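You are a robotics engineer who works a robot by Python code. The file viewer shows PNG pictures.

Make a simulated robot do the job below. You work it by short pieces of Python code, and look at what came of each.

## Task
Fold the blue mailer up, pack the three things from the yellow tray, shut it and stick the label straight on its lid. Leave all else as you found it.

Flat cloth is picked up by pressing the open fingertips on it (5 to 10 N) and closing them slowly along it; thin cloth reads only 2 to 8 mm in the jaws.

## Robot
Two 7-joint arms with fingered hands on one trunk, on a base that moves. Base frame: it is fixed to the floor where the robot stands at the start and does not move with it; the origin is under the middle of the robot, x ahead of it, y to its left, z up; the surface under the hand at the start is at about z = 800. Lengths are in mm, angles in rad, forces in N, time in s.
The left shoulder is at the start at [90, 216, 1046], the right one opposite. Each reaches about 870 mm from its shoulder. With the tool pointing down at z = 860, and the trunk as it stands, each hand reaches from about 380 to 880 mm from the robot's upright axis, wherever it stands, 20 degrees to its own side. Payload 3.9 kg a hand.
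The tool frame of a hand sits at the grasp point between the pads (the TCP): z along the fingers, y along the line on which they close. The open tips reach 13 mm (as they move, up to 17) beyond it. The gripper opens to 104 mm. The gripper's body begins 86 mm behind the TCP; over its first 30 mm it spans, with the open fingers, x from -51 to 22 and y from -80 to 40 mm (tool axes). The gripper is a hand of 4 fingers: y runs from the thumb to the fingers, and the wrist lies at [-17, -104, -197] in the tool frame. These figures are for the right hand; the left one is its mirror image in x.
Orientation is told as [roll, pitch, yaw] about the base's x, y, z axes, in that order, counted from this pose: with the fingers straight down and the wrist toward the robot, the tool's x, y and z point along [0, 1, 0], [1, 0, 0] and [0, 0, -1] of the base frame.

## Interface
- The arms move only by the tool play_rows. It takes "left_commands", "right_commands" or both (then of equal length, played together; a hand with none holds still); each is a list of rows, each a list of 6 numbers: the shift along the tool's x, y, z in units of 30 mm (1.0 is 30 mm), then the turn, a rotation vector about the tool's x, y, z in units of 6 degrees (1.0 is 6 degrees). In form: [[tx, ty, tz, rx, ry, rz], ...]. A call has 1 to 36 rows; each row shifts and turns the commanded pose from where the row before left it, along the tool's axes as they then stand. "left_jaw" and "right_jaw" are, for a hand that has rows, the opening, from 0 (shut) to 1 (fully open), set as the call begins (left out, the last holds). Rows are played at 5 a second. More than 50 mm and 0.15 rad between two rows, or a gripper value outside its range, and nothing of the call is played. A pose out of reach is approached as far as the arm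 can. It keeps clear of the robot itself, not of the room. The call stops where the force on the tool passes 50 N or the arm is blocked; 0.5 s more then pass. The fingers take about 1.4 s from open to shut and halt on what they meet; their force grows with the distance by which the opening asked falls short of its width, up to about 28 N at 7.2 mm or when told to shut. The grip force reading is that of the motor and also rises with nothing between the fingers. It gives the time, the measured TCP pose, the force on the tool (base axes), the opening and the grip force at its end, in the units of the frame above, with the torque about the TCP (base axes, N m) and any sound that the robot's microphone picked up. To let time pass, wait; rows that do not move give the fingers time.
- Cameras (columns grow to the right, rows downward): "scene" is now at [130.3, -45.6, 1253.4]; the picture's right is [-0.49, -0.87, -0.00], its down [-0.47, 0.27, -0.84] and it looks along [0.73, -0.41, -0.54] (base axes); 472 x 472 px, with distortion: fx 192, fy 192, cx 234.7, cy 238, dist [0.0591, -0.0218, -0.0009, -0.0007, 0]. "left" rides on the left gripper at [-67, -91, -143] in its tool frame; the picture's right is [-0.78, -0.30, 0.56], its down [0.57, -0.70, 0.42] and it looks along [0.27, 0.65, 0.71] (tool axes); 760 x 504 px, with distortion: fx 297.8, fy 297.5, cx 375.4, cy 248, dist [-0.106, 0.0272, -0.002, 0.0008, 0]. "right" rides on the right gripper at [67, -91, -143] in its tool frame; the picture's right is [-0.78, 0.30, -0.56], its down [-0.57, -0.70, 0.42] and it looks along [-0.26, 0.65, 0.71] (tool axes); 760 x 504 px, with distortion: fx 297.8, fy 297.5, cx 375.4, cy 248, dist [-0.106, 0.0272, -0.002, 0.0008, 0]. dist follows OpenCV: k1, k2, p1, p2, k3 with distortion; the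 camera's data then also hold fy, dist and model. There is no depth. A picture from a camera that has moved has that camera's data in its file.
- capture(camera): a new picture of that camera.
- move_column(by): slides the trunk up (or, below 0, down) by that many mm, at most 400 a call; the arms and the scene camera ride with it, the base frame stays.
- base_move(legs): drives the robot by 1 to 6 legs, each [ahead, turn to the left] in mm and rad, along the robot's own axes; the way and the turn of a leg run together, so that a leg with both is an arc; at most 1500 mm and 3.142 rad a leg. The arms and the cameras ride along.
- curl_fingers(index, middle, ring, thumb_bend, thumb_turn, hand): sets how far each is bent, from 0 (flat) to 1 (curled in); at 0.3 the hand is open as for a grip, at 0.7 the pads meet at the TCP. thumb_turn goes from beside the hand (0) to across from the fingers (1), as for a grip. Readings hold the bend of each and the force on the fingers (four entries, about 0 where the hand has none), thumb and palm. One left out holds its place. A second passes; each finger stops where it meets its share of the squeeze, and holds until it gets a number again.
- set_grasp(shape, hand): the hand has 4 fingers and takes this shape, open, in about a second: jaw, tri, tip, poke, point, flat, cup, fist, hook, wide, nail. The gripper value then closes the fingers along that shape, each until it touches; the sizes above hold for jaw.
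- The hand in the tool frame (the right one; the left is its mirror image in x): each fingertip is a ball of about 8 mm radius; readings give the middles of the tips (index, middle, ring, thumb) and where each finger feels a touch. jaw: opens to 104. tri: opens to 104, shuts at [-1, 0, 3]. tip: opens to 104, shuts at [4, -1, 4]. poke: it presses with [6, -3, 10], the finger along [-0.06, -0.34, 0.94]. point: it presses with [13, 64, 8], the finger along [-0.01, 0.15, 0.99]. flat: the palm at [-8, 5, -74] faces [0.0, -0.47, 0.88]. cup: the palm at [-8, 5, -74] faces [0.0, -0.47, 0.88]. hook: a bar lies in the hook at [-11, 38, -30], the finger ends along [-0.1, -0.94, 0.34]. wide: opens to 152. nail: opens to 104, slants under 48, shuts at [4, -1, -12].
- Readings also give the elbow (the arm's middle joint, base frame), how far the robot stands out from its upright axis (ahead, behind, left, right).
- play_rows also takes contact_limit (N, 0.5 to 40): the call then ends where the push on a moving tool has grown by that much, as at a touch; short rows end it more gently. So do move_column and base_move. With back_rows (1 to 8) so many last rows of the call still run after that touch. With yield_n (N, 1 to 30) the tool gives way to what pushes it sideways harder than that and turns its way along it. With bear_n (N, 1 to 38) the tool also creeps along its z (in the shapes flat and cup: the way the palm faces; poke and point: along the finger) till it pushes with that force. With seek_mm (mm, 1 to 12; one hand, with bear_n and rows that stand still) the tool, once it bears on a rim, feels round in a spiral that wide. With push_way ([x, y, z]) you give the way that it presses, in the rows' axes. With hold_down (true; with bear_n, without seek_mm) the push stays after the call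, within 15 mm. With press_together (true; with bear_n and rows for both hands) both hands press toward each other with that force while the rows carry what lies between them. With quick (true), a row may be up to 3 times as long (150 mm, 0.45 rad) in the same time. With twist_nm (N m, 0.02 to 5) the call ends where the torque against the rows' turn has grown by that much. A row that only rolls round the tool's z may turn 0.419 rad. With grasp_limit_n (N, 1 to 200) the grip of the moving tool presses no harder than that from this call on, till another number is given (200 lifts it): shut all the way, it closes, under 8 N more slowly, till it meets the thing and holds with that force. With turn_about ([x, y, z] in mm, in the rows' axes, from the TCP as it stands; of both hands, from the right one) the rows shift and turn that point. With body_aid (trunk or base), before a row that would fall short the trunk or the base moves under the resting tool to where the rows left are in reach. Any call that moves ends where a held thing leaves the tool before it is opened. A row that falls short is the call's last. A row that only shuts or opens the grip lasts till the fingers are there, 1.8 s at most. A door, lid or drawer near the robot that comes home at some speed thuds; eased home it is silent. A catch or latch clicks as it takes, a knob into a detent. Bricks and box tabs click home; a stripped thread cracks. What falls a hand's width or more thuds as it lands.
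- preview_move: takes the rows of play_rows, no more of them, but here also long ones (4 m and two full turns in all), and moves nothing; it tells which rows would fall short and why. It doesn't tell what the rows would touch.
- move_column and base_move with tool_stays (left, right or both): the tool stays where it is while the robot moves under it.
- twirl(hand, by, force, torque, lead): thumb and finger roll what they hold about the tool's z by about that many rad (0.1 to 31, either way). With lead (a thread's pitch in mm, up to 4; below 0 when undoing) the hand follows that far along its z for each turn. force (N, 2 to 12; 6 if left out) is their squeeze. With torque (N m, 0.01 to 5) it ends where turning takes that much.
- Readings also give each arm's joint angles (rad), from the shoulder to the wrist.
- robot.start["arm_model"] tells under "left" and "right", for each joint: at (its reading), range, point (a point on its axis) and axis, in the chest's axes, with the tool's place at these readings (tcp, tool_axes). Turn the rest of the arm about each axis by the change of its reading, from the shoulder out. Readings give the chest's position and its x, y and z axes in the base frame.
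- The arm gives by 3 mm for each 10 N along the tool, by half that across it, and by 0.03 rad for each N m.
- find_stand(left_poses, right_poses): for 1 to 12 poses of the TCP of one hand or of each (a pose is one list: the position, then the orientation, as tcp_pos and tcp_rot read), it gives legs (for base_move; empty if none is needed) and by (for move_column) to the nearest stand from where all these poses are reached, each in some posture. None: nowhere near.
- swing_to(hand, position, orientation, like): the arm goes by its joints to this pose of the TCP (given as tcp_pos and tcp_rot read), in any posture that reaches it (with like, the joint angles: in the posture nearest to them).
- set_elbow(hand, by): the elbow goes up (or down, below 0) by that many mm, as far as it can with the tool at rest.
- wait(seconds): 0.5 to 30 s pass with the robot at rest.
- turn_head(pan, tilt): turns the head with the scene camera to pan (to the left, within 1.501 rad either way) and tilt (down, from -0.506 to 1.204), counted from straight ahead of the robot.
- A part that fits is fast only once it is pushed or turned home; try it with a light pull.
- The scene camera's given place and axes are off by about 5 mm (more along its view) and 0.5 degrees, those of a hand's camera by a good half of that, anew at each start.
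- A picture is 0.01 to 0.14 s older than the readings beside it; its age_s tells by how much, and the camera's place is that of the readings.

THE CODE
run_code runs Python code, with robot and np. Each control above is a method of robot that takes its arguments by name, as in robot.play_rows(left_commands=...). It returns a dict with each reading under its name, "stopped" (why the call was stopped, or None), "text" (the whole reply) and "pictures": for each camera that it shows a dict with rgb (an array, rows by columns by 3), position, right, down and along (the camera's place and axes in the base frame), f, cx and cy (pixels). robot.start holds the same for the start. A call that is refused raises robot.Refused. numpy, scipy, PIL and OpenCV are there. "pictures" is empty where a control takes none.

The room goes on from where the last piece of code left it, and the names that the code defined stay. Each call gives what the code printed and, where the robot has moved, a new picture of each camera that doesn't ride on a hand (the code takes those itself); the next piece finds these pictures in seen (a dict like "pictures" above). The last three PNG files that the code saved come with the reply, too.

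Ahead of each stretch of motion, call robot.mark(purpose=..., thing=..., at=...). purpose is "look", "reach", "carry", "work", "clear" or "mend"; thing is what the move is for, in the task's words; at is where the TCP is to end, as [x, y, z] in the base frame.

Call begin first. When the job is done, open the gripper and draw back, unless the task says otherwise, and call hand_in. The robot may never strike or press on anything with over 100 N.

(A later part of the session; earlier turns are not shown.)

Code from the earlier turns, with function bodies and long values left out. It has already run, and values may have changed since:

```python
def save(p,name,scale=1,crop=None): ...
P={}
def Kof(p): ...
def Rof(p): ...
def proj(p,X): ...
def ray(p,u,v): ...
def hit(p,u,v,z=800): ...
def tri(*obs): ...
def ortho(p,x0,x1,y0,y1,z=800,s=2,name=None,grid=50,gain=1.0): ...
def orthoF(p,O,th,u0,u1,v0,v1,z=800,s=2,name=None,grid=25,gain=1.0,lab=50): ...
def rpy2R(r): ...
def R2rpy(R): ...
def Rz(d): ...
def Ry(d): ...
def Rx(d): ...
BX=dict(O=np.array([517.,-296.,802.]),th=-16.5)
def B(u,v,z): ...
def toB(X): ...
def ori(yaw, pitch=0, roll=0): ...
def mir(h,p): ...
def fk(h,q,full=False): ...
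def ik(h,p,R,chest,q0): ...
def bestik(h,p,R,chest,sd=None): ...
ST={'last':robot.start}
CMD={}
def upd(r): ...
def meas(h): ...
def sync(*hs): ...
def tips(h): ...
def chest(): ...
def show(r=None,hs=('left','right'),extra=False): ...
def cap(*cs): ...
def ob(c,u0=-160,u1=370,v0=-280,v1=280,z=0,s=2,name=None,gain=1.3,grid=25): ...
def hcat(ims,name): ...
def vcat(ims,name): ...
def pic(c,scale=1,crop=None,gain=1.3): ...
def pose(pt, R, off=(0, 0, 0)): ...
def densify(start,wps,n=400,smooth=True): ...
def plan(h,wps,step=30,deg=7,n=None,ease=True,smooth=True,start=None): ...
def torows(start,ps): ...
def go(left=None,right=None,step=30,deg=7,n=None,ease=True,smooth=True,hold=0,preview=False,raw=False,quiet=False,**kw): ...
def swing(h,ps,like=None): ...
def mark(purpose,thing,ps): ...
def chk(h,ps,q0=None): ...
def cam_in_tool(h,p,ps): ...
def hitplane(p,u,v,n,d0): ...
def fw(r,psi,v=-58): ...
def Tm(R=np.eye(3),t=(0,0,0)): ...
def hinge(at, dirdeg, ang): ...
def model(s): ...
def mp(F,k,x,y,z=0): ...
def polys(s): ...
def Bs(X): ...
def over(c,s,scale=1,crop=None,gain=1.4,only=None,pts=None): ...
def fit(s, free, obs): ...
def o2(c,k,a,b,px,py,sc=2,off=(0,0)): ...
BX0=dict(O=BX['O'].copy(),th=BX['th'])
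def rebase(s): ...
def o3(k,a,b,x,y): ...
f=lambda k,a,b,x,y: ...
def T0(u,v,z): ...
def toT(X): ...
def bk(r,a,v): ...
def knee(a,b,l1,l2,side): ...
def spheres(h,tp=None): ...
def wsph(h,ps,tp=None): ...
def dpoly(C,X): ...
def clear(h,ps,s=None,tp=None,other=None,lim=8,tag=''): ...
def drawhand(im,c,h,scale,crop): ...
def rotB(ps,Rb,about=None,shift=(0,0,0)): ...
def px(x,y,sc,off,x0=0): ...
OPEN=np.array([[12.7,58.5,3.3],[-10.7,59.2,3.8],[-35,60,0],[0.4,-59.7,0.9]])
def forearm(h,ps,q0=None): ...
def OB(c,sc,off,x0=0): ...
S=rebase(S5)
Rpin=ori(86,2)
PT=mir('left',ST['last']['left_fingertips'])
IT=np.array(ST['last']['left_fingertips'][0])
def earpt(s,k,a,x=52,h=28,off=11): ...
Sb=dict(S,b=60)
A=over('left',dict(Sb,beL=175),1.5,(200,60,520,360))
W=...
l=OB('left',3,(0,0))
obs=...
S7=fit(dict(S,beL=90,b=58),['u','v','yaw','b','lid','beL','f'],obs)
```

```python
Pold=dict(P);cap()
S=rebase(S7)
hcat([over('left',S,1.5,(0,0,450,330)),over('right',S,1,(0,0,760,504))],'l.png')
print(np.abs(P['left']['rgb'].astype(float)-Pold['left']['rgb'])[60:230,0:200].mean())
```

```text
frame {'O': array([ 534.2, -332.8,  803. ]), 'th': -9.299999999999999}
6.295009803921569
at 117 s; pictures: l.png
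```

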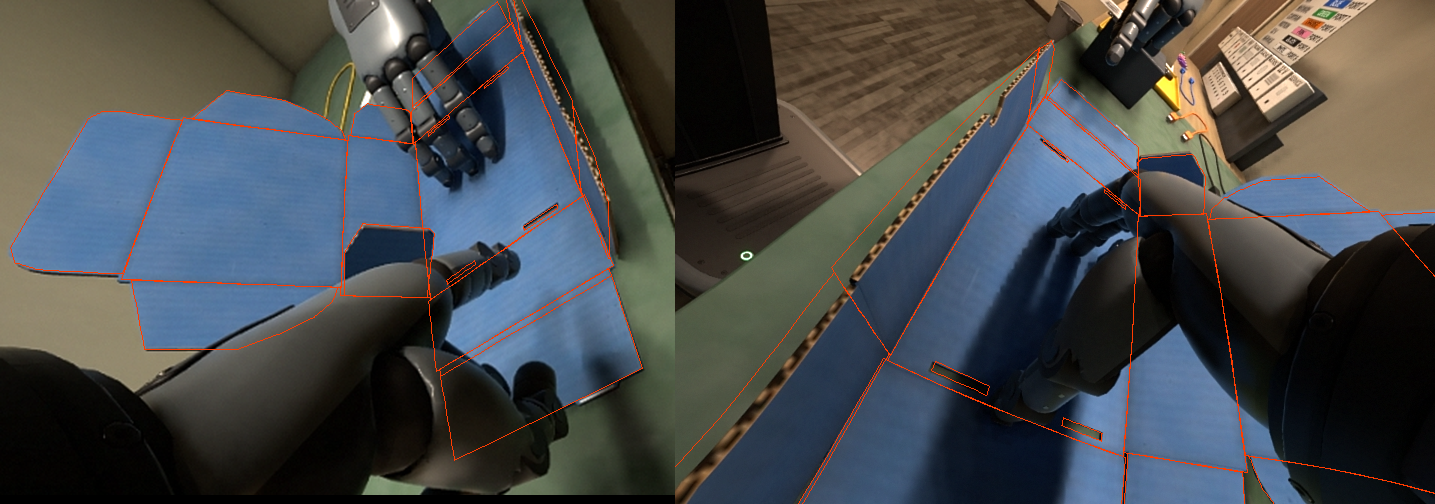

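```python
S.update(f=71,feL=-5)
cp,cR=chest();print('shoulders',toB(cp+cR@[90,216,24]),toB(cp+cR@[90,-216,24]))
seq=[(-28,-98,-8,30),(15,-96,-10,24),(55,-94,-14,20),(95,-96,-18,20),(125,-100,-20,20),(152,-104,-20,20)]
W=[pose(earpt(S,'feL',a,56,h),ori(y,pt),IT) for a,y,pt,h in seq]
pre=pose((-105,190,45),ori(-96,-6),IT)
clear('left',pre,S,PT)
for (a,*_),ps in zip(seq,W): clear('left',ps,dict(S,feL=max(a,0)),PT,other=(meas('right'),None),lim=10,tag=str(a))
go(left=[pre]+W,preview=True,step=16);
```

```text
shoulders [-337.6  392.8  332.6] [-445.4  -25.6  332.7]
 left [-78. 286.  31.] ['feL:index2 4']
-28 left [-87. 250.   6.] ['feL:index1 8']
15 left [-50. 264.  17.] ['feL:index2 -9']
55 left [-19. 249.  31.] ['feL:index2 -1']
95 left [  1. 213.  44.] ['feL:index2 1']
125 left [  3. 181.  46.] ['feL:index2 0']
152 left [ -5. 158.  41.] ['feL:index2 0', 'beL:ring1 2']
20 rows: every row is in reach
left fingertips at the last pose, as now bent (base frame): [[498.0, -261.0, 833.0], [563.0, -183.0, 883.0], [580.0, -189.0, 889.0], [534.0, -202.0, 853.0]]
at 119 s; pictures: scene
```

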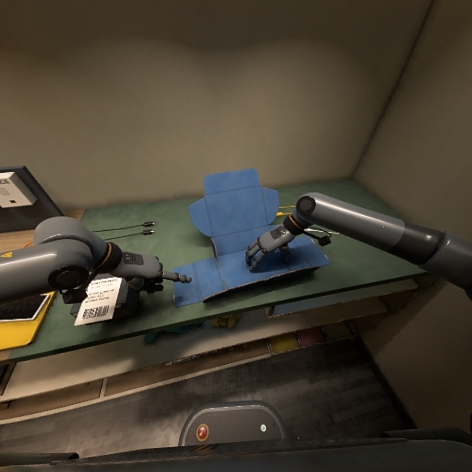

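```python
seq=[(-28,-96,-8,30),(15,-94,-10,24),(55,-92,-14,20),(95,-92,-18,20),(125,-93,-20,20),(154,-94,-20,20)]
W=[pose(earpt(S,'feL',a,56,h),ori(y,pt),IT) for a,y,pt,h in seq]
pre=pose((-105,197,42),ori(-94,-6),IT)
clear('left',W[-1],dict(S,feL=150),PT,other=(meas('right'),None),lim=10)
mark('reach','blue mailer front left ear',W[0])
r=go(left=[pre,W[0]],step=22,quiet=True)
mark('work','blue mailer front left ear',W[-1])
r=go(left=W[1:],step=15,hold=1)
cap('left');A=over('left',dict(S,feL=150),1.5,(200,60,520,360))
W=[pose(earpt(S,'feL',115,58,28,13),ori(-92,-20),IT),pose(earpt(S,'feL',75,62,40,16),ori(-90,-17),IT),pose((-25,160,80),ori(-90,-10),IT)]
mark('clear','blue mailer front left ear',W[-1])
r=go(left=W,step=22)
cap()
hcat([A,over('left',dict(S,feL=75)),over('right',dict(S,feL=75),1,(0,0,600,400))],'l.png')
```

```text
left [-23. 162.  40.] ['feL:index2 -3']
t 124.7 stopped: None
   left_touch : [[-22.8, 109.6, -34.0], None, None, None]
   right_touch : [None, [-8.8, 62.5, 11.8], None, [3.6, -67.4, 8.3]]
   left joints allow a turn about the tool's z of : [3.142, -1.396]
left tcpB [-24.2 162.2  39.9] err [-0.7  0.2 -0.2] 0.5deg F [ 0.6 -0.  -0.7] w 63.6 ff [0.5, 0.0, 0.0, 0.0, 0.1, 0.0] q [ 0.61  0.63 -0.66  2.14  1.06 -1.74 -0.2 ]
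   tips [[-49.4, 56.9, 36.3], [-12.9, 160.5, 79.3], [4.2, 160.9, 84.8], [-34.1, 132.4, 49.2]] elbow [-135.  488.  128.]
t 126.8 stopped: None
   right_touch : [None, [-8.9, 63.7, 12.1], None, [4.2, -67.7, 8.5]]
   left joints allow a turn about the tool's z of : [3.142, -1.571]
left tcpB [ -6.8 258.1  74.8] err [ 1.  -0.6  2.1] 0.6deg F [ 0.4 -0.2 -0.1] w 56.0 ff [0.0, 0.0, 0.1, 0.1, 0.0, 0.1] q [ 0.36  0.89 -0.28  2.29  1.33 -1.62 -0.34]
   tips [[-24.4, 160.0, 81.8], [4.6, 264.0, 113.7], [21.6, 266.5, 118.9], [-14.8, 229.8, 89.3]] elbow [-185.  583.  144.]
at 127 s; pictures: scene, l.png
```

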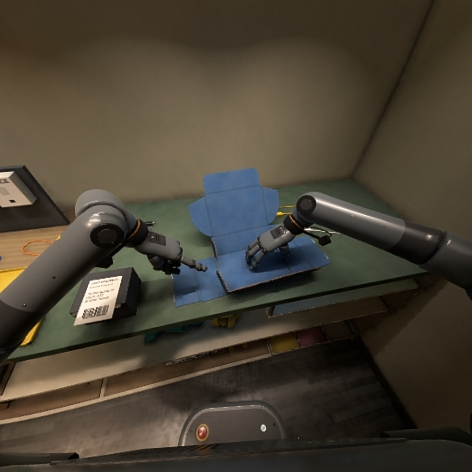

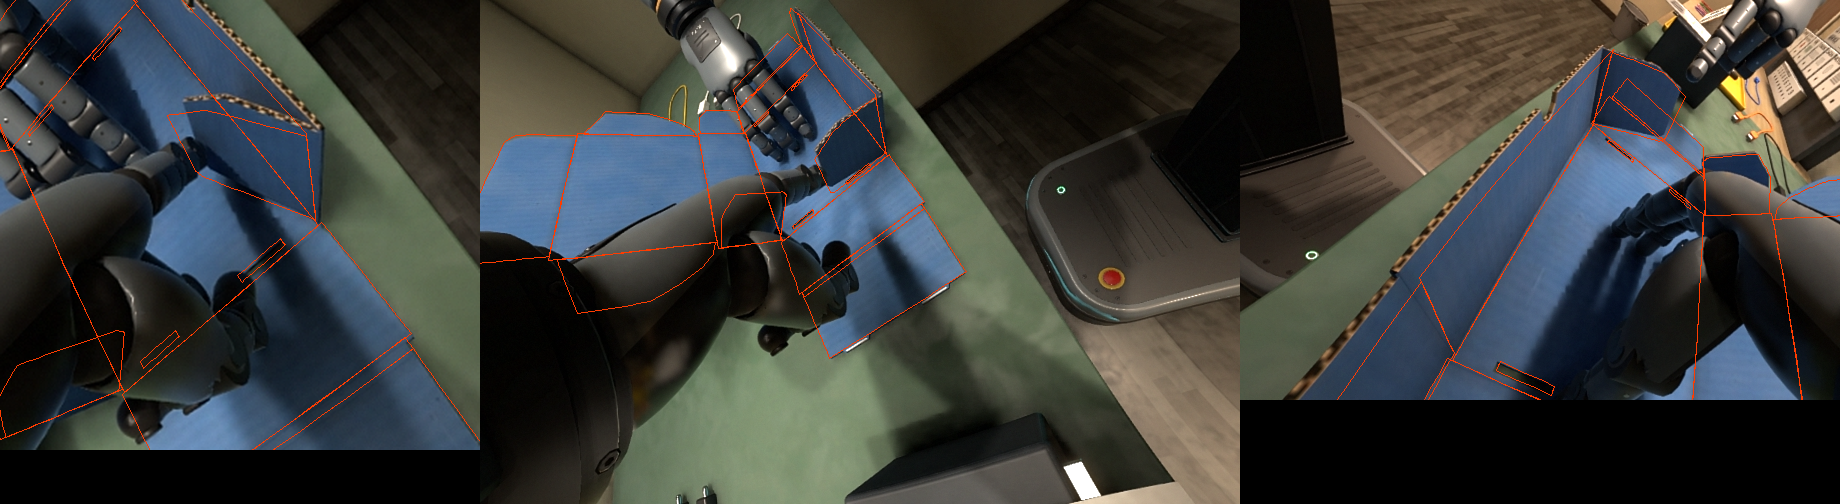

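```python
S.update(f=65,feL=78)
Lpin=ori(-88,2)
J8=np.array([[11.7,48.5,4],[-11,49.5,4.3],[-34,49.5,0],[0,-49.5,2]])
PTR=PT.copy(); ITR=PT[0].copy()
wL=[pose((-2,130,100),ori(-89,-2)),pose((-3,46,85),Lpin),pose((-3,44,26),Lpin)]
wR=[pose((-10,-62,60),Rpin),pose((10,-200,85),ori(84,2)),pose((175,-205,100),ori(75,8),ITR)]
pl=plan('left',wL,step=25);pr=plan('right',wR,step=25);N=max(len(pl),len(pr));pl=plan('left',wL,step=25,n=N);pr=plan('right',wR,step=25,n=N)
for a,b in list(zip(pl,pr))[::2]:
    clear('left',a,S,J8,other=(b,OPEN));clear('right',b,S,OPEN)
clear('left',pose((-3,44,11),Lpin),S,J8,lim=15)
for a,rr_ in ((34,112),(60,110),(84,108)):
    ps=pose(bk(rr_,a,-112),ori(76,10),ITR);clear('right',ps,dict(S,b=max(51,a+6)),PTR,other=(pose((-3,44,11),Lpin),J8),lim=15);chk('right',[ps])
go(left=wL,right=wR,step=25,preview=True);
```

```text
left [ -7. 253.  75.] []
 right [ -8. -50.   7.] ['table:thumb -1', 'base:thumb -4', 'oR:thumb -3']
 left [ -6. 227.  85.] []
 right [-10. -57.  48.] []
 left [ -4. 196.  93.] []
 right [ -6. -92.  73.] []
 left [ -3. 164.  98.] []
 right [   0. -138.   80.] []
 left [ -2. 131. 100.] []
 right [   7. -184.   85.] []
 left [-2. 99. 98.] []
 right [  22. -228.   84.] []
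 left [-3. 67. 94.] []
 right [  58. -258.   81.] []
 left [-3. 45. 76.] []
 right [  99. -278.   76.] []
 left [-3. 44. 44.] []
 right [ 143. -292.   68.] []
 left [-3. 44. 26.] []
 right [ 168. -298.   63.] []
 left [-3. 44. 11.] ['table:thumb 2', 'base:thumb -1', 'oL:thumb 12']
 right [ 161. -204.   22.] ['dR:index1 -7']
right [ 161.2 -203.7   22. ] err 24.5 [ 1.23  0.51 -0.45  0.36  1.59 -1.53 -1.63] elbow [-194. -161.  269.] wrist [ 112. -324.  205.]
 right [ 123. -204.   55.] ['lid:index2 6', 'dR:index2 -10']
right [ 123.4 -203.7   54.7] err 0.1 [ 1.22  0.61 -0.56  0.48  1.75 -1.63 -1.55] elbow [-207. -184.  272.] wrist [ 106. -341.  230.]
 right [  80. -204.   67.] ['lid:index2 6', 'dR:index1 -9']
right [  79.7 -203.7   66.8] err 0.0 [ 1.    0.9  -0.66  1.05  1.99 -1.52 -1.34] elbow [-279. -254.  251.] wrist [  63. -341.  242.]
19 rows: right hand would fall short: row 15, 16, 17, 18, 19 (row 15: the arm is stretched; short by 10.0 mm and 0.017 rad; no clear posture reaches the last pose from here; it does with the base 200.0 mm ahead and 0.0 to the left; with body_aid the robot looks for a place from which the rows are in reach)
left fingertips at the last pose, as now bent (base frame): [[507.0, -382.0, 856.0], [549.0, -277.0, 866.0], [568.0, -277.0, 871.0], [525.0, -313.0, 849.0]]
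right fingertips at the last pose, as now bent (base frame): [[664.0, -595.0, 871.0], [685.0, -604.0, 870.0], [707.0, -614.0, 873.0], [626.0, -708.0, 858.0]]
at 129 s; pictures: scene
```

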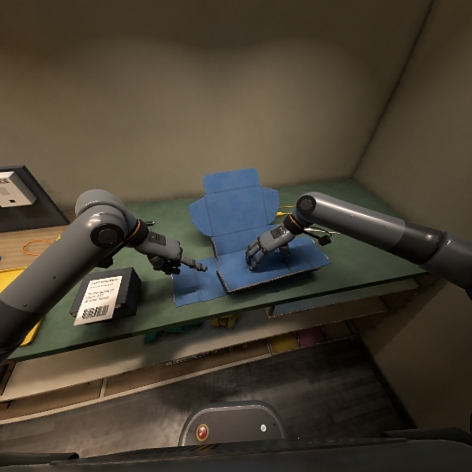

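```python
Lo=ori(-88,12)
W=[pose((60,205,92),ori(-88,0),IT),pose((165,185,62),Lo,IT),pose(bk(112,28,108),Lo,IT)]
W2=[pose(bk(110,55,100),Lo,IT),pose(bk(108,82,100),Lo,IT)]
for ps in plan('left',W,step=40): clear('left',ps,S,PT)
for ps,b in zip(W2,(63,89)): clear('left',ps,dict(S,b=b),PT);forearm('left',ps);clear('right',meas('right'),dict(S,b=b),lim=12)
go(left=W+W2,preview=True,step=25);
```

```text
left [  2. 267.  73.] []
 left [ 24. 282.  72.] []
 left [ 57. 297.  69.] []
 left [ 92. 303.  64.] []
 left [126. 301.  50.] []
 left [157. 293.  34.] []
 left [179. 272.  18.] []
 left [184. 237.  11.] []
 left [186. 210.   9.] []
 left [186. 197.   9.] []
 left [151. 189.  46.] ['lid:index2 3', 'dL:index1 -9']
   forearm ik err 0 disp 73 wrist [163. 333. 217.]
   forearm now err 0 disp 55 wrist [163. 333. 217.]
 right [ -8. -50.  10.] ['table:thumb 3', 'base:thumb 0', 'oR:thumb 1']
 left [103. 189.  63.] ['lid:index2 4', 'dL:index1 2']
   forearm ik err 0 disp 87 wrist [114. 333. 234.]
   forearm now err 0 disp 64 wrist [114. 333. 234.]
 right [ -8. -50.  10.] ['table:thumb 3', 'base:thumb 0', 'oR:thumb 1']
19 rows: every row is in reach
left fingertips at the last pose, as now bent (base frame): [[636.0, -251.0, 911.0], [679.0, -146.0, 901.0], [697.0, -145.0, 905.0], [655.0, -184.0, 891.0]]
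at 131 s; pictures: scene
```

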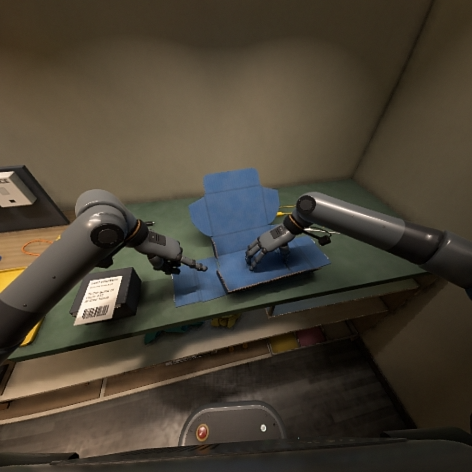

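```python
mark('mend','blue mailer back wall',W2[-1])
r=go(left=W+W2,step=25,hold=3)
cap();A=over('right',dict(S,b=88),1,(200,0,760,504))
W3=[pose(bk(110,55,104),Lo,IT),pose(bk(112,36,125),Lo,IT)]
mark('clear','blue mailer back wall',W3[-1])
r=go(left=W3,step=18,hold=1)
cap()
hcat([A,over('right',dict(S,b=68),1,(200,0,760,504)),over('scene',dict(S,b=68),3,(160,160,350,316))],'l.png')
```

```text
t 136.1 stopped: None
   left_mean force : [-0.04, -0.28, 0.26]
   right_mean force : [-2.62, -2.34, 23.39]
   right_touch : [None, [-8.7, 63.5, 12.3], None, [3.9, -66.8, 8.2]]
   left joints allow a turn about the tool's z of : [2.793, -2.269]
left tcpB [101.3 187.8  64.5] err [-1.4 -1.5  1.3] 0.6deg F [-0.  -0.6 -0.2] w 54.3 ff [0.4, 0.0, 0.0, 0.1, 0.0, 0.0] q [ 0.48  0.66 -0.25  1.86  1.38 -1.38 -0.63]
   tips [[87.4, 100.1, 105.5], [112.2, 208.3, 98.3], [129.1, 213.1, 102.1], [94.2, 166.7, 88.5]] elbow [-163.  515.  118.]
t 138.4 stopped: None
   right_touch : [None, [-9.0, 62.9, 11.5], None, [3.1, -66.7, 8.3]]
   left joints allow a turn about the tool's z of : [1.396, -3.142]
left tcpB [178.  211.2  23.7] err [-0.2 -3.1  1.6] 0.6deg F [-1.3  0.6  0.6] w 56.0 ff [0.1, 0.1, 0.0, 0.0, 0.1, 0.0] q [ 0.63  0.62 -0.27  1.46  1.44 -1.37 -0.89]
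   tips [[163.7, 123.3, 67.6], [188.9, 231.7, 57.5], [205.8, 236.5, 61.3], [170.9, 190.1, 47.7]] elbow [-125.  491.  138.]
at 139 s; pictures: scene, l.png
```

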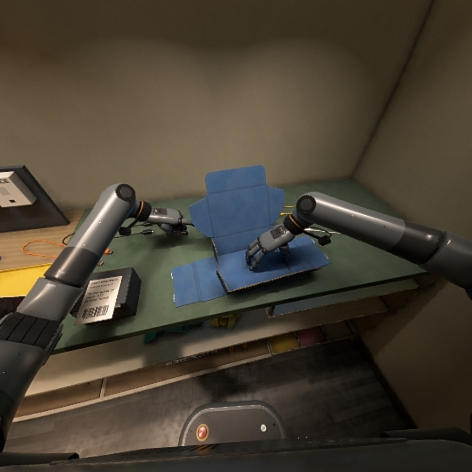

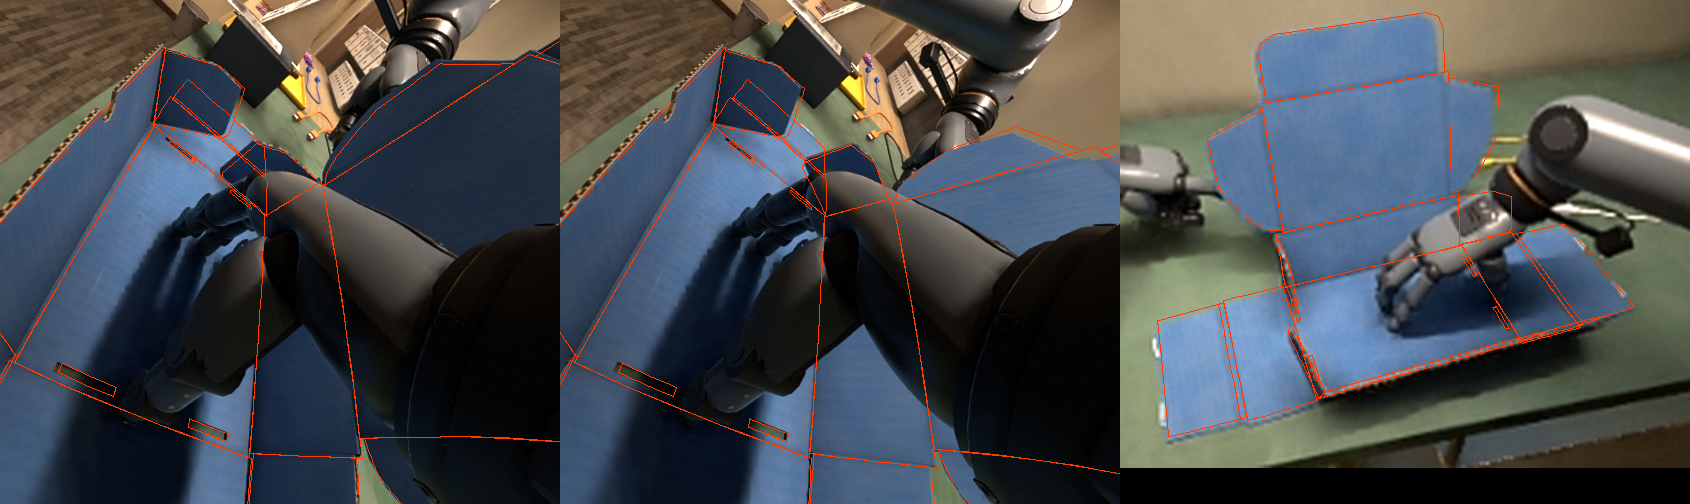

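```python
S.update(b=67)
Lg=ori(0,10,-26); gL=np.array([-87,30,48.]); zt=Rz(-BX['th'])@Lg[:,2];print(zt)
J7=np.array([[11.2,43.5,4],[-11,44.5,4.3],[-33.5,44.5,0],[0,-44.5,2.5]])
wL=[pose((150,200,85),ori(-85,6),IT),pose((20,225,115),ori(-60,4,-8)),pose((-80,95,125),ori(-15,8,-22)),pose(gL-zt*55,Lg),pose(gL,Lg)]
wR=[pose((-10,-60,62),Rpin),pose((5,-200,85),ori(82,-2)),pose((118,-195,62),ori(72,-10),ITR)]
pl=plan('left',wL,step=28);N=len(pl);pr=plan('right',wR,step=28);pr=pr+[pr[-1]]*(N-len(pr));print(N)
for a,b in list(zip(pl,pr))[::2]:
    clear('left',a,S,J7,other=(b,OPEN));clear('right',b,S,OPEN)
go(left=pl,right=pr,raw=True,preview=True);
```

```text
[ 0.2 -0.4 -0.9]
23
 left [177. 223.  24.] ['table:thumb 7']
 right [ -8. -50.   8.] ['table:thumb -0', 'base:thumb -3', 'oR:thumb -2']
 left [168. 267.  36.] []
 right [-10. -57.  55.] []
 left [148. 290.  63.] []
 right [  -7. -102.   76.] []
 left [105. 271.  87.] []
 right [  -1. -155.   83.] []
 left [ 60. 249. 104.] []
 right [   7. -208.   85.] []
 left [ 16. 222. 115.] []
 right [  37. -251.   78.] []
 left [-19. 189. 120.] []
 right [  79. -281.   64.] []
 left [-49. 149. 123.] []
 right [ 104. -294.   55.] []
 left [-73. 109. 125.] []
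 right [ 104. -294.   55.] []
 left [-92.  71. 114.] []
 right [ 104. -294.   55.] []
 left [-93.  40.  74.] []
 right [ 104. -294.   55.] []
 left [-87.  30.  48.] []
 right [ 104. -294.   55.] []
23 rows: every row is in reach
left fingertips at the last pose, as now bent (base frame): [[538.0, -309.0, 897.0], [438.0, -261.0, 877.0], [439.0, -242.0, 873.0], [472.0, -292.0, 875.0]]
right fingertips at the last pose, as now bent (base frame): [[603.0, -583.0, 844.0], [624.0, -593.0, 843.0], [646.0, -604.0, 846.0], [560.0, -692.0, 868.0]]
at 141 s; pictures: scene
```

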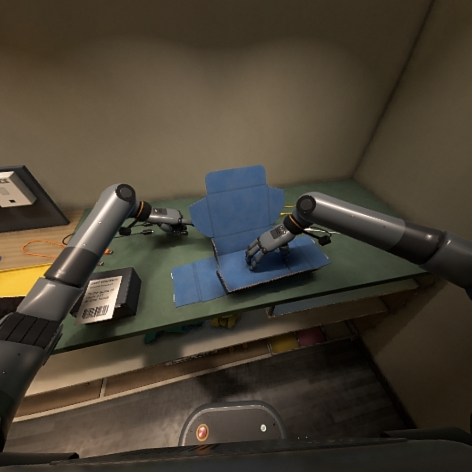

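```python
mark('reach','blue mailer front wall and back right ear',pose(gL,Lg))
r=go(left=pl,right=pr,raw=True,left_jaw=0.7,quiet=True)
r=upd(robot.curl_fingers(index=0.0,middle=0.9,ring=0.9,thumb_bend=0.9,thumb_turn=1.0,hand='right'))
r=go(left=[CMD['left']],left_jaw=0.0)
show(None,('right',),True)
cap()
hcat([over('left',dict(S,f=75)),over('right',S)],'l.png')
```

```text
t 153.1 stopped: None
   left_mean force : [-0.15, 0.16, -0.08]
   right_mean force : [-0.08, -0.08, 0.03]
   left joints allow a turn about the tool's z of : [3.84, -0.524]
left tcpB [-87.9  29.2  47.6] err [-0.9 -0.8 -0.4] 0.6deg F [ 0.9 -0.2  0. ] w 96.1 ff [0.0, 0.1, 0.0, 0.0, 0.0, 0.0] q [ 0.18  0.24 -1.11  2.21 -0.49 -1.52  1.48]
   tips [[-0.0, 24.1, 93.6], [14.1, 46.3, 78.1], [6.9, 73.6, 69.5], [-43.4, 10.3, 117.1]] elbow [-278.  426.   26.]
right tcpB [ 102.5 -295.2   55.2] err [-1.3 -1.1  0.5] 0.2deg F [-1.1 -0.4 -0.9] w 55.8 ff [0.0, 0.0, 0.0, 0.0, 0.1, 0.0] q [ 1.28  0.76 -0.94  0.58  1.78 -1.55 -1.47]
   tips [[116.5, -196.8, 62.0], [111.2, -305.3, 93.1], [127.9, -311.2, 99.0], [103.3, -266.7, 68.9]] elbow [-221. -211.  293.]
    fingers [0.0, 0.89, 0.9, 0.95, 1.0] [[16.9, 95.2, -24.0], [-11.4, -13.5, -36.1], [-29.1, -15.0, -41.8], [8.0, 24.5, -18.3]]
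at 153 s; pictures: scene, l.png
```

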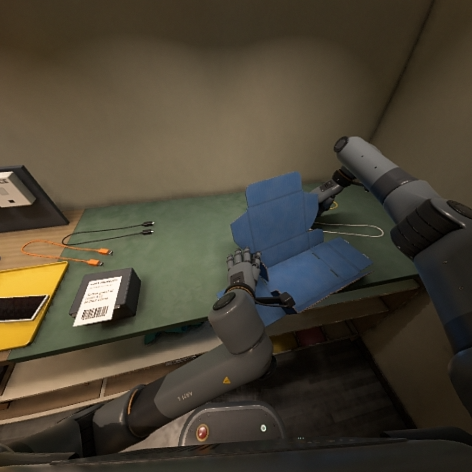

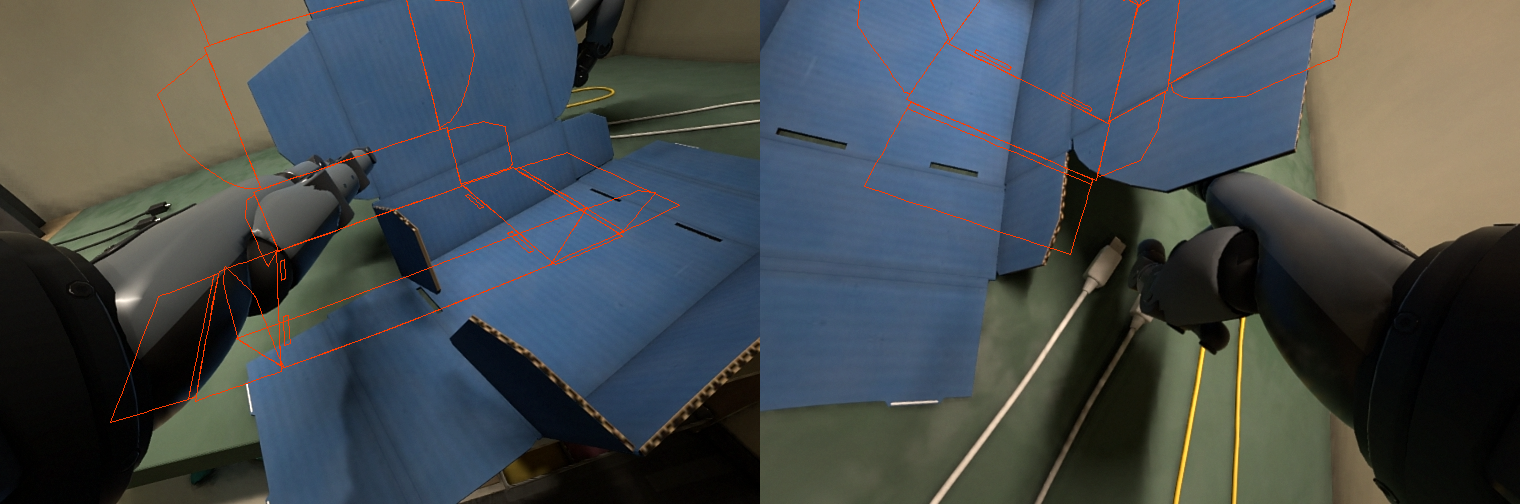

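```python
print(ST['last']['left_shape'],ST['last']['right_shape'])
l=OB('left',1,(0,0));rr=OB('right',1,(0,0),760)
obs=[l('base',54,-106.5,591,190),l('base',24,-106.5,620,201),l('base',-24,-106.5,677,226),l('base',-54,-106.5,721,240),l('dL',59,-118,248,83),l('f',67.5,-110.5,639,451),l('feL',70,50,470,317),l('beL',70,-50,414,226),l('beR',70,50,607,115),
rr('base',-54,-109,776,137),rr('base',-24,-109,845,149),rr('base',24,-109,930,168),rr('base',54,-109,978,177),rr('iR',66.5,69,975,397),rr('dR',59,65,1167,190),rr('dR',59,118,1296,152)]
S8=fit(dict(S,u=-50,v=-130,yaw=10,f=68),['u','v','yaw','b','f','feL','beL','beR','lid'],obs)
vcat([over('left',S8),over('right',S8)],'l.png')
orthoF(P['scene'],BX0['O'],np.radians(BX0['th']),-220,400,-560,360,z=803,s=1.4,name='s.png',gain=1.3,grid=50);
```

```text
flat fingers
{'u': -83.2, 'v': -121.8, 'yaw': 10.2, 'b': 60.9, 'f': 68.6, 'feL': 78.7, 'beL': 89.1, 'beR': -1.8, 'lid': 3.8} res [ 4.2 -0.1  4.6  0.7  4.6 -1.5  6.7  1.9 -1.6 -2.3  1.2  0.2 -1.7 -1.8  0.3  0.6  0.6  2.   4.8 -4.1  2.4 -0.7  2.1 -0.9  0.3  0.3 -2.6 -0.9  5.   2.   4.7
 -3. ]
at 153 s; pictures: l.png, s.png
```

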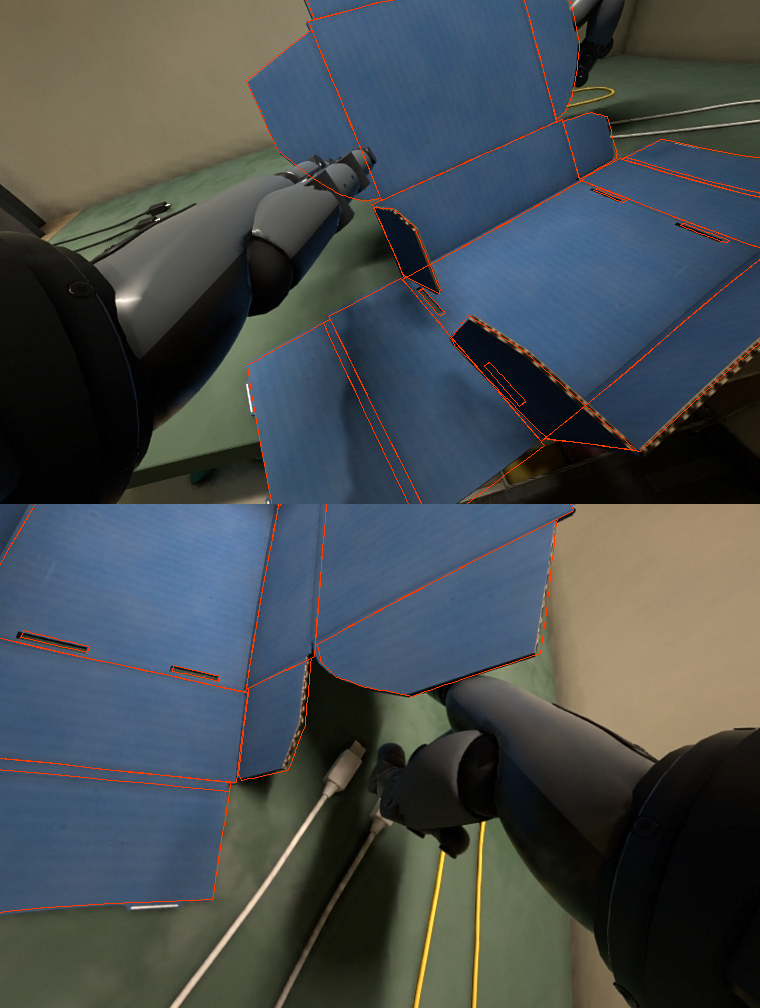

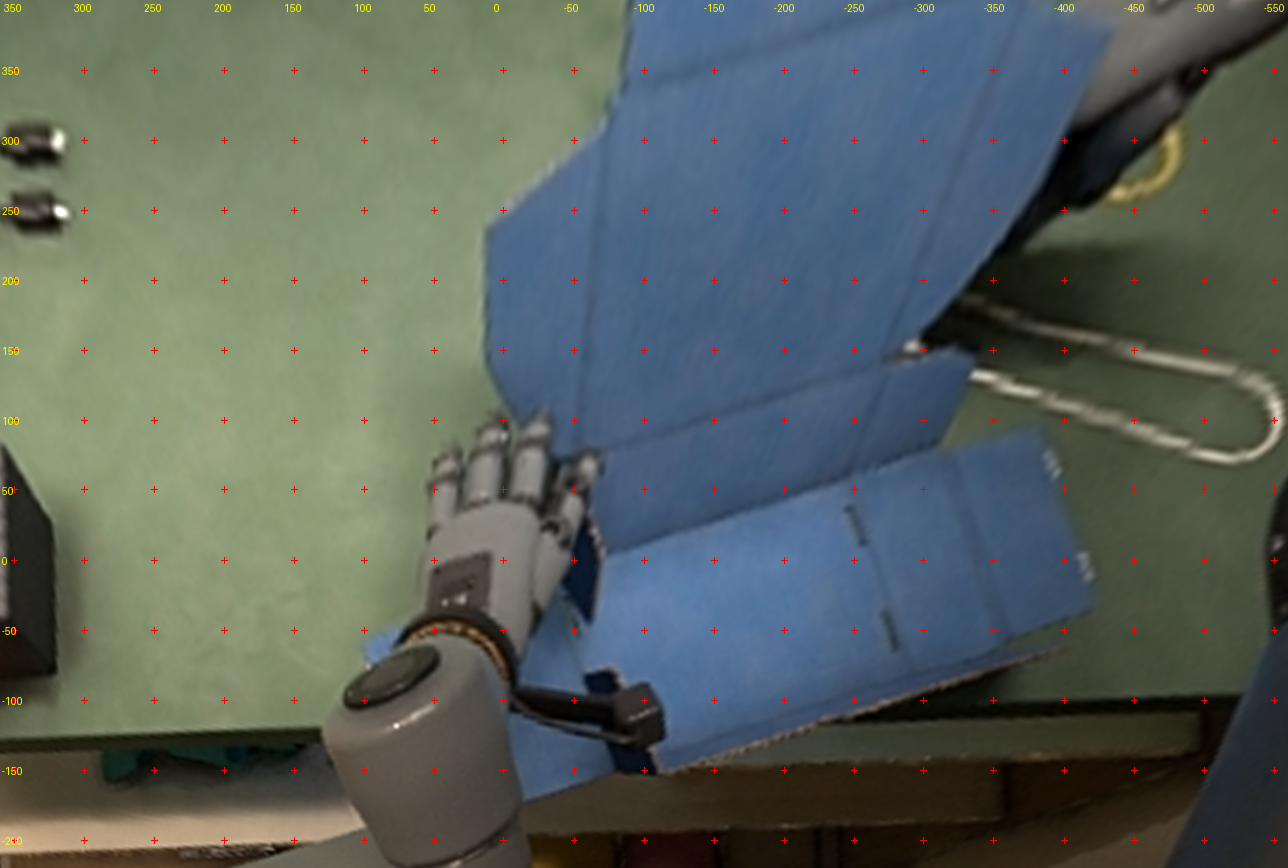

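```python
S=rebase(S8);S.update(lid=2,beR=0)
print(toT(BX['O']),BX['th']-BX0['th']);show(None)
LF=mir('left',ST['last']['left_fingertips'])
Lg=ori(0,12,-24); gL=np.array([-88,30,48.]); zt=Rz(-BX['th'])@Lg[:,2]
p,R=CMD['left']
up1=pose((-15,140,115),ori(-8,10,-25))
for tp in (LF,OPEN): clear('left',up1,S,tp,lim=20)
wL=[pose((-70,75,118),Lg),pose(gL-zt*50,Lg),pose(gL,Lg)]
for ps in plan('left',wL,start=up1)[::2]: clear('left',ps,S,J7)
go(left=[up1]+wL,preview=True)
chk('left',[up1]+wL,np.array([.6,1.,-1.,2.2,.7,-1.,1.]));
```

```text
frame {'O': array([ 432.4, -439.5,  803. ]), 'th': 0.9000000000000004}
[ -42.3 -159.7    0. ] 17.4
left tcpB [ 22.1 149.4  47.6] err [-1.  -0.7 -0.4] 0.6deg F [ 0.9 -0.3  0. ] w 96.1 ff [0.0, 0.1, 0.0, 0.0, 0.0, 0.0] q [ 0.18  0.24 -1.11  2.21 -0.49 -1.52  1.48]
   tips [[107.7, 128.9, 93.6], [125.6, 148.2, 78.1], [123.3, 176.3, 69.5], [62.6, 123.0, 117.1]] elbow [-94. 574.  26.]
right tcpB [ 152.1 -203.6   55.2] err [-1.5 -0.8  0.5] 0.2deg F [-1.1 -0.2 -0.9] w 55.8 ff [0.0, 0.0, 0.0, 0.0, 0.1, 0.0] q [ 1.28  0.76 -0.94  0.58  1.78 -1.55 -1.47]
   tips [[183.3, -109.2, 62.0], [158.8, -215.0, 93.1], [174.2, -223.8, 99.0], [157.9, -175.7, 68.9]] elbow [-151.  -63.  293.]
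 left [-15. 140. 115.] []
 left [-15. 140. 115.] []
 left [-20. 133. 116.] []
 left [-48.  98. 118.] []
 left [-84.  64. 112.] []
 left [-96.  39.  73.] []
 left [-88.  30.  48.] []
11 rows: left hand would fall short: row 8 (row 8: the arm would meet the robot's body; short by 9.0 mm and 0.0 rad; another posture of the arm reaches the last pose; with body_aid the robot looks for a place from which the rows are in reach)
left fingertips at the last pose, as now bent (base frame): [[428.0, -415.0, 899.0], [442.0, -392.0, 885.0], [434.0, -364.0, 876.0], [383.0, -430.0, 920.0]]
left [-15. 140. 115.] err 0.0 [ 0.06 -0.12 -1.14  2.19 -0.74 -1.68  1.23] elbow [-173.  498.   25.] wrist [-133.  256.  265.]
left [-70.  75. 118.] err 0.0 [ 0.18 -0.33 -1.28  1.85 -0.88 -1.82  1.48] elbow [-177.  434.   48.] wrist [-208.  170.  265.]
left [-97.5  50.3  92.7] err 0.0 [ 0.18 -0.36 -1.34  1.72 -0.87 -1.8   1.6 ] elbow [-183.  428.   51.] wrist [-236.  146.  240.]
left [-88.  30.  48.] err 0.0 [ 0.28 -0.3  -1.34  1.61 -0.75 -1.75  1.75] elbow [-154.  429.   51.] wrist [-226.  125.  195.]
at 153 s; pictures: scene
```

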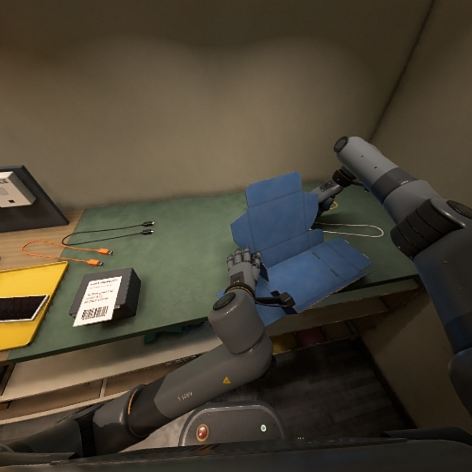

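```python
Lg=ori(-8,3,-24); gL=np.array([-88,48,47.]); zt=Rz(-BX['th'])@Lg[:,2]
up1=pose((-20,135,112),ori(-9,6,-25))
wL=[pose((-68,88,112),Lg),pose(gL-zt*48+[-3,0,0],Lg),pose(gL,Lg)]
for ps in plan('left',wL,start=up1): clear('left',ps,S,J7)
go(left=[up1]+wL,preview=True);
```

```text
left [-26. 129. 112.] []
 left [-39. 116. 112.] []
 left [-57.  98. 112.] []
 left [-75.  82. 110.] []
 left [-90.  70.  94.] []
 left [-90.  57.  73.] []
 left [-89.  51.  55.] []
 left [-88.  48.  47.] []
10 rows: every row is in reach
left fingertips at the last pose, as now bent (base frame): [[433.0, -410.0, 883.0], [448.0, -389.0, 867.0], [443.0, -360.0, 860.0], [391.0, -419.0, 912.0]]
at 153 s; pictures: scene
```

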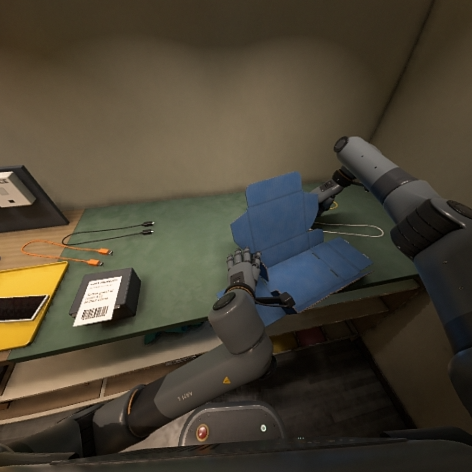

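```python
ITR=np.array(ST['last']['right_fingertips'][0]);PTR=np.array(ST['last']['right_fingertips'])
Rout=pose((120,-235,80),CMD['right'][1],ITR)
for ps in plan('right',[pose((170,-190,66),CMD['right'][1],ITR),Rout]): clear('right',ps,S,PTR)
mark('mend','blue mailer (draw it back from the edge)',pose(gL,Lg))
r=go(left=[up1],right=[pose((170,-190,66),CMD['right'][1],ITR),Rout],step=25,quiet=True)
r=upd(robot.set_grasp(shape='jaw',hand='left'))
r=go(left=wL,left_jaw=0.7,step=20)
cap()
hcat([over('left',S),over('right',S)],'l.png')
```

```text
right [ 153. -211.   55.] ['dR:palm 7']
 right [ 152. -230.   55.] []
 right [ 147. -254.   56.] []
 right [ 141. -278.   58.] []
 right [ 129. -300.   62.] []
 right [ 111. -316.   67.] []
 right [  96. -325.   71.] []
 right [  89. -329.   73.] []
t 156.5 stopped: stopped in row 6 (left hand): the held thing left the tool; the commanded pose is now the measured one
   left joints allow a turn about the tool's z of : [3.316, -0.175]
   stopped in row 6 (left hand) : the held thing left the tool; the commanded pose is now the measured one
left tcpB [-25.5 111.2  56.6] err [0. 0. 0.] 0.0deg F [ 0.1  0.3 -0.1] w 74.2 ff [0.1, 0.1, 0.0, 0.0, 0.1, 0.0] q [ 0.28  0.08 -1.22  2.1  -0.5  -1.68  1.56]
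   tips [[15.1, 92.2, 63.1], [20.0, 111.0, 53.4], [24.8, 132.1, 47.7], [-69.6, 116.8, 48.4]] elbow [-97. 520.  33.]
at 157 s; pictures: scene, l.png
```

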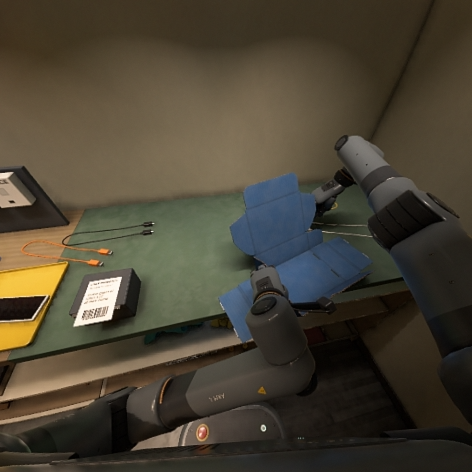

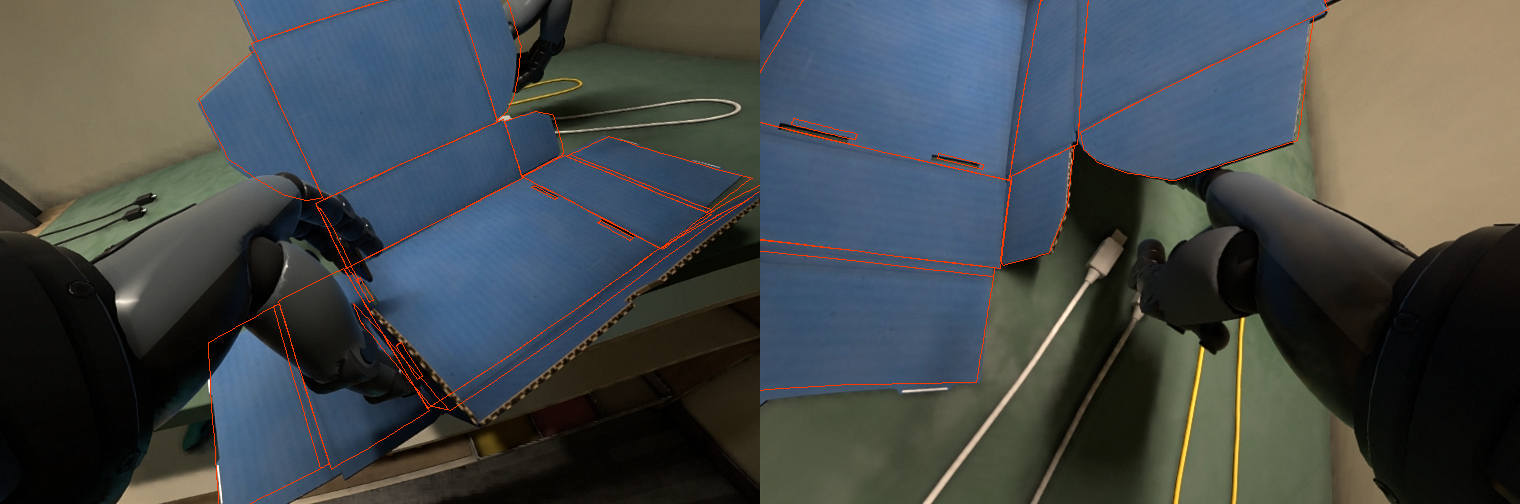

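```python
_go=go
class Stop(Exception): pass
def go(*a,ok=False,**k):
    r=_go(*a,**k)
    if not k.get('preview') and r['stopped'] and not ok and 'contact_limit' not in k:
        if k.get('quiet'): show(r)
        raise Stop(r['stopped'])
    return r
sync();show(None,extra=True)
clear('left',meas('left'),S,lim=12)
pic('left',2.5,(230,150,660,480),1.5).save('l.png')
```

```text
left tcpB [-25.5 111.2  56.6] err [0. 0. 0.] 0.0deg F [ 0.1  0.3 -0.1] w 74.2 ff [0.1, 0.1, 0.0, 0.0, 0.1, 0.0] q [ 0.28  0.08 -1.22  2.1  -0.5  -1.68  1.56]
   tips [[15.1, 92.2, 63.1], [20.0, 111.0, 53.4], [24.8, 132.1, 47.7], [-69.6, 116.8, 48.4]] elbow [-97. 520.  33.]
    jaw [0.42, 0.42, 0.42, 0.42, 0.99] [[-11.1, 43.7, 3.9], [10.6, 44.1, 4.7], [32.6, 44.5, 1.0], [-0.7, -45.1, 3.2]]
right tcpB [ 150.8 -209.9   55.4] err [0. 0. 0.] 0.0deg F [ 0.1 -0.  -0.1] w 55.8 ff [0.0, 0.0, 0.0, 0.0, 0.1, 0.0] q [ 1.33  0.62 -0.77  0.32  1.59 -1.6  -1.59]
   tips [[182.0, -115.5, 62.2], [157.5, -221.3, 93.3], [172.9, -230.1, 99.2], [156.6, -182.0, 69.1]] elbow [-119.  -37.  304.]
    fingers [0.0, 0.89, 0.9, 0.95, 1.0] [[16.9, 95.2, -24.0], [-11.4, -13.5, -36.1], [-29.1, -15.0, -41.8], [8.0, 24.5, -18.3]]
 left [-25. 111.  57.] ['feL:thumb -8', 'beL:middle2 -6']
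at 157 s; pictures: l.png
```

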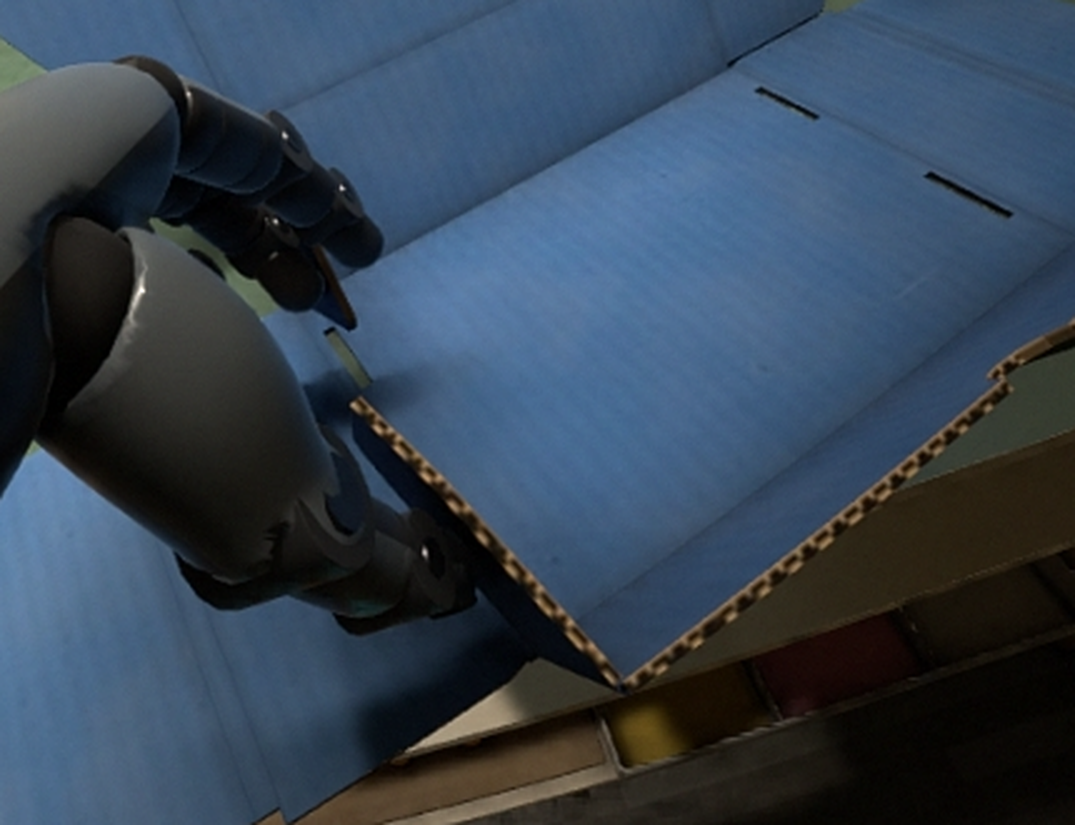

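```python
p,R=CMD['left']
up1=(p-R[:,2]*62+[0,0,3],R)
wL=[up1,pose((-66,92,116),Lg),pose(gL-zt*48+[-4,0,0],Lg)]
Rr=CMD['right'][1]
wR=[pose((160,-150,58),Rz(-4)@Rr,ITR),pose((140,-195,62),Rz(-6)@Rr,ITR),pose((70,-225,85),Rz(-6)@Rr,ITR)]
for ps in plan('right',wR,step=20): clear('right',ps,S,PTR)
for ps in plan('left',wL,step=20): clear('left',ps,S,J7)
go(left=wL,right=wR,preview=True,step=20);
```

```text
right [ 146. -214.   54.] ['dR:palm 4']
 right [ 136. -224.   52.] ['dR:index1 6']
 right [ 124. -239.   51.] []
 right [ 115. -256.   52.] []
 right [ 108. -273.   53.] []
 right [  97. -288.   56.] []
 right [  82. -299.   60.] []
 right [  66. -307.   65.] []
 right [  48. -313.   71.] []
 right [  35. -315.   76.] []
 right [  29. -316.   78.] []
 left [-25. 115.  62.] ['feL:thumb -5', 'beL:middle2 -4']
 left [-25. 122.  74.] ['feL:thumb 2', 'beL:middle2 5']
 left [-26. 130.  90.] []
 left [-26. 136. 108.] []
 left [-35. 130. 116.] []
 left [-46. 116. 116.] []
 left [-58. 102. 116.] []
 left [-70.  88. 115.] []
 left [-81.  77. 105.] []
 left [-88.  70.  96.] []
 left [-92.  68.  91.] []
11 rows: right hand would fall short: row 5 (row 5: the arm is stretched; short by 21.0 mm and 0.017 rad; another posture of the arm reaches the last pose; with body_aid the robot looks for a place from which the rows are in reach)
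left fingertips at the last pose, as now bent (base frame): [[382.0, -390.0, 896.0], [385.0, -370.0, 888.0], [388.0, -349.0, 881.0], [296.0, -369.0, 888.0]]
right fingertips at the last pose, as now bent (base frame): [[506.0, -662.0, 888.0], [472.0, -766.0, 919.0], [486.0, -777.0, 926.0], [475.0, -727.0, 895.0]]
at 157 s; pictures: scene
```

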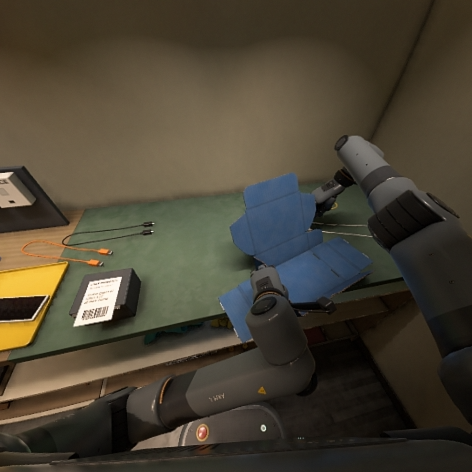

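```python
wR=[pose((164,-148,58),Rz(-9)@Rr,ITR),pose((142,-192,62),Rz(-18)@Rr,ITR),pose((80,-222,85),Rz(-18)@Rr,ITR)]
for ps in plan('right',wR,step=20): clear('right',ps,S,PTR)
r=go(left=wL,right=wR,preview=True,step=20)
if 'every row' in r['text']:
    mark('mend','blue mailer (draw it back from the edge)',pose(gL,Lg))
    r=go(left=wL,right=wR,step=20)
    cap()
    hcat([over('left',S),over('right',S)],'l.png')
```

```text
right [ 146. -214.   54.] ['dR:palm 4']
 right [ 135. -222.   52.] ['dR:index1 6']
 right [ 122. -233.   51.] ['dR:index1 7']
 right [ 109. -246.   52.] []
 right [  97. -260.   53.] []
 right [  84. -272.   55.] []
 right [  69. -281.   58.] []
 right [  54. -290.   64.] []
 right [  38. -297.   70.] []
 right [  27. -301.   76.] []
 right [  21. -302.   78.] []
11 rows: every row is in reach
left fingertips at the last pose, as now bent (base frame): [[382.0, -390.0, 896.0], [385.0, -370.0, 888.0], [388.0, -349.0, 881.0], [296.0, -369.0, 888.0]]
right fingertips at the last pose, as now bent (base frame): [[516.0, -660.0, 888.0], [461.0, -753.0, 919.0], [473.0, -768.0, 926.0], [472.0, -716.0, 895.0]]
t 159.3 stopped: None
   left joints allow a turn about the tool's z of : [3.142, 0.0]
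   right joints allow a turn about the tool's z of : [3.84, -0.349]
left tcpB [-91.6  66.8  91.4] err [-0.  -0.9  0.6] 0.3deg F [-0.6 -0.3 -0.1] w 73.6 ff [0.0, 0.0, 0.0, 0.0, 0.0, 0.0] q [ 0.65 -0.06 -1.34  2.   -0.2  -1.98  1.9 ]
   tips [[-50.0, 49.2, 94.7], [-46.4, 68.5, 85.2], [-42.8, 89.8, 79.8], [-136.3, 71.0, 86.3]] elbow [-41. 436.  87.]
right tcpB [  20.8 -302.2   77.8] err [-0.3 -0.1 -0.4] 0.3deg F [-0.8 -0.1  0.2] w 55.8 ff [0.1, 0.0, 0.1, 0.0, 0.0, 0.0] q [ 0.89  1.14 -0.55  1.    1.7  -1.57 -1.22]
   tips [[80.1, -222.5, 84.7], [23.7, -315.3, 115.7], [35.5, -328.4, 121.6], [35.1, -277.6, 91.5]] elbow [-279. -126.  274.]
at 159 s; pictures: scene, l.png
```

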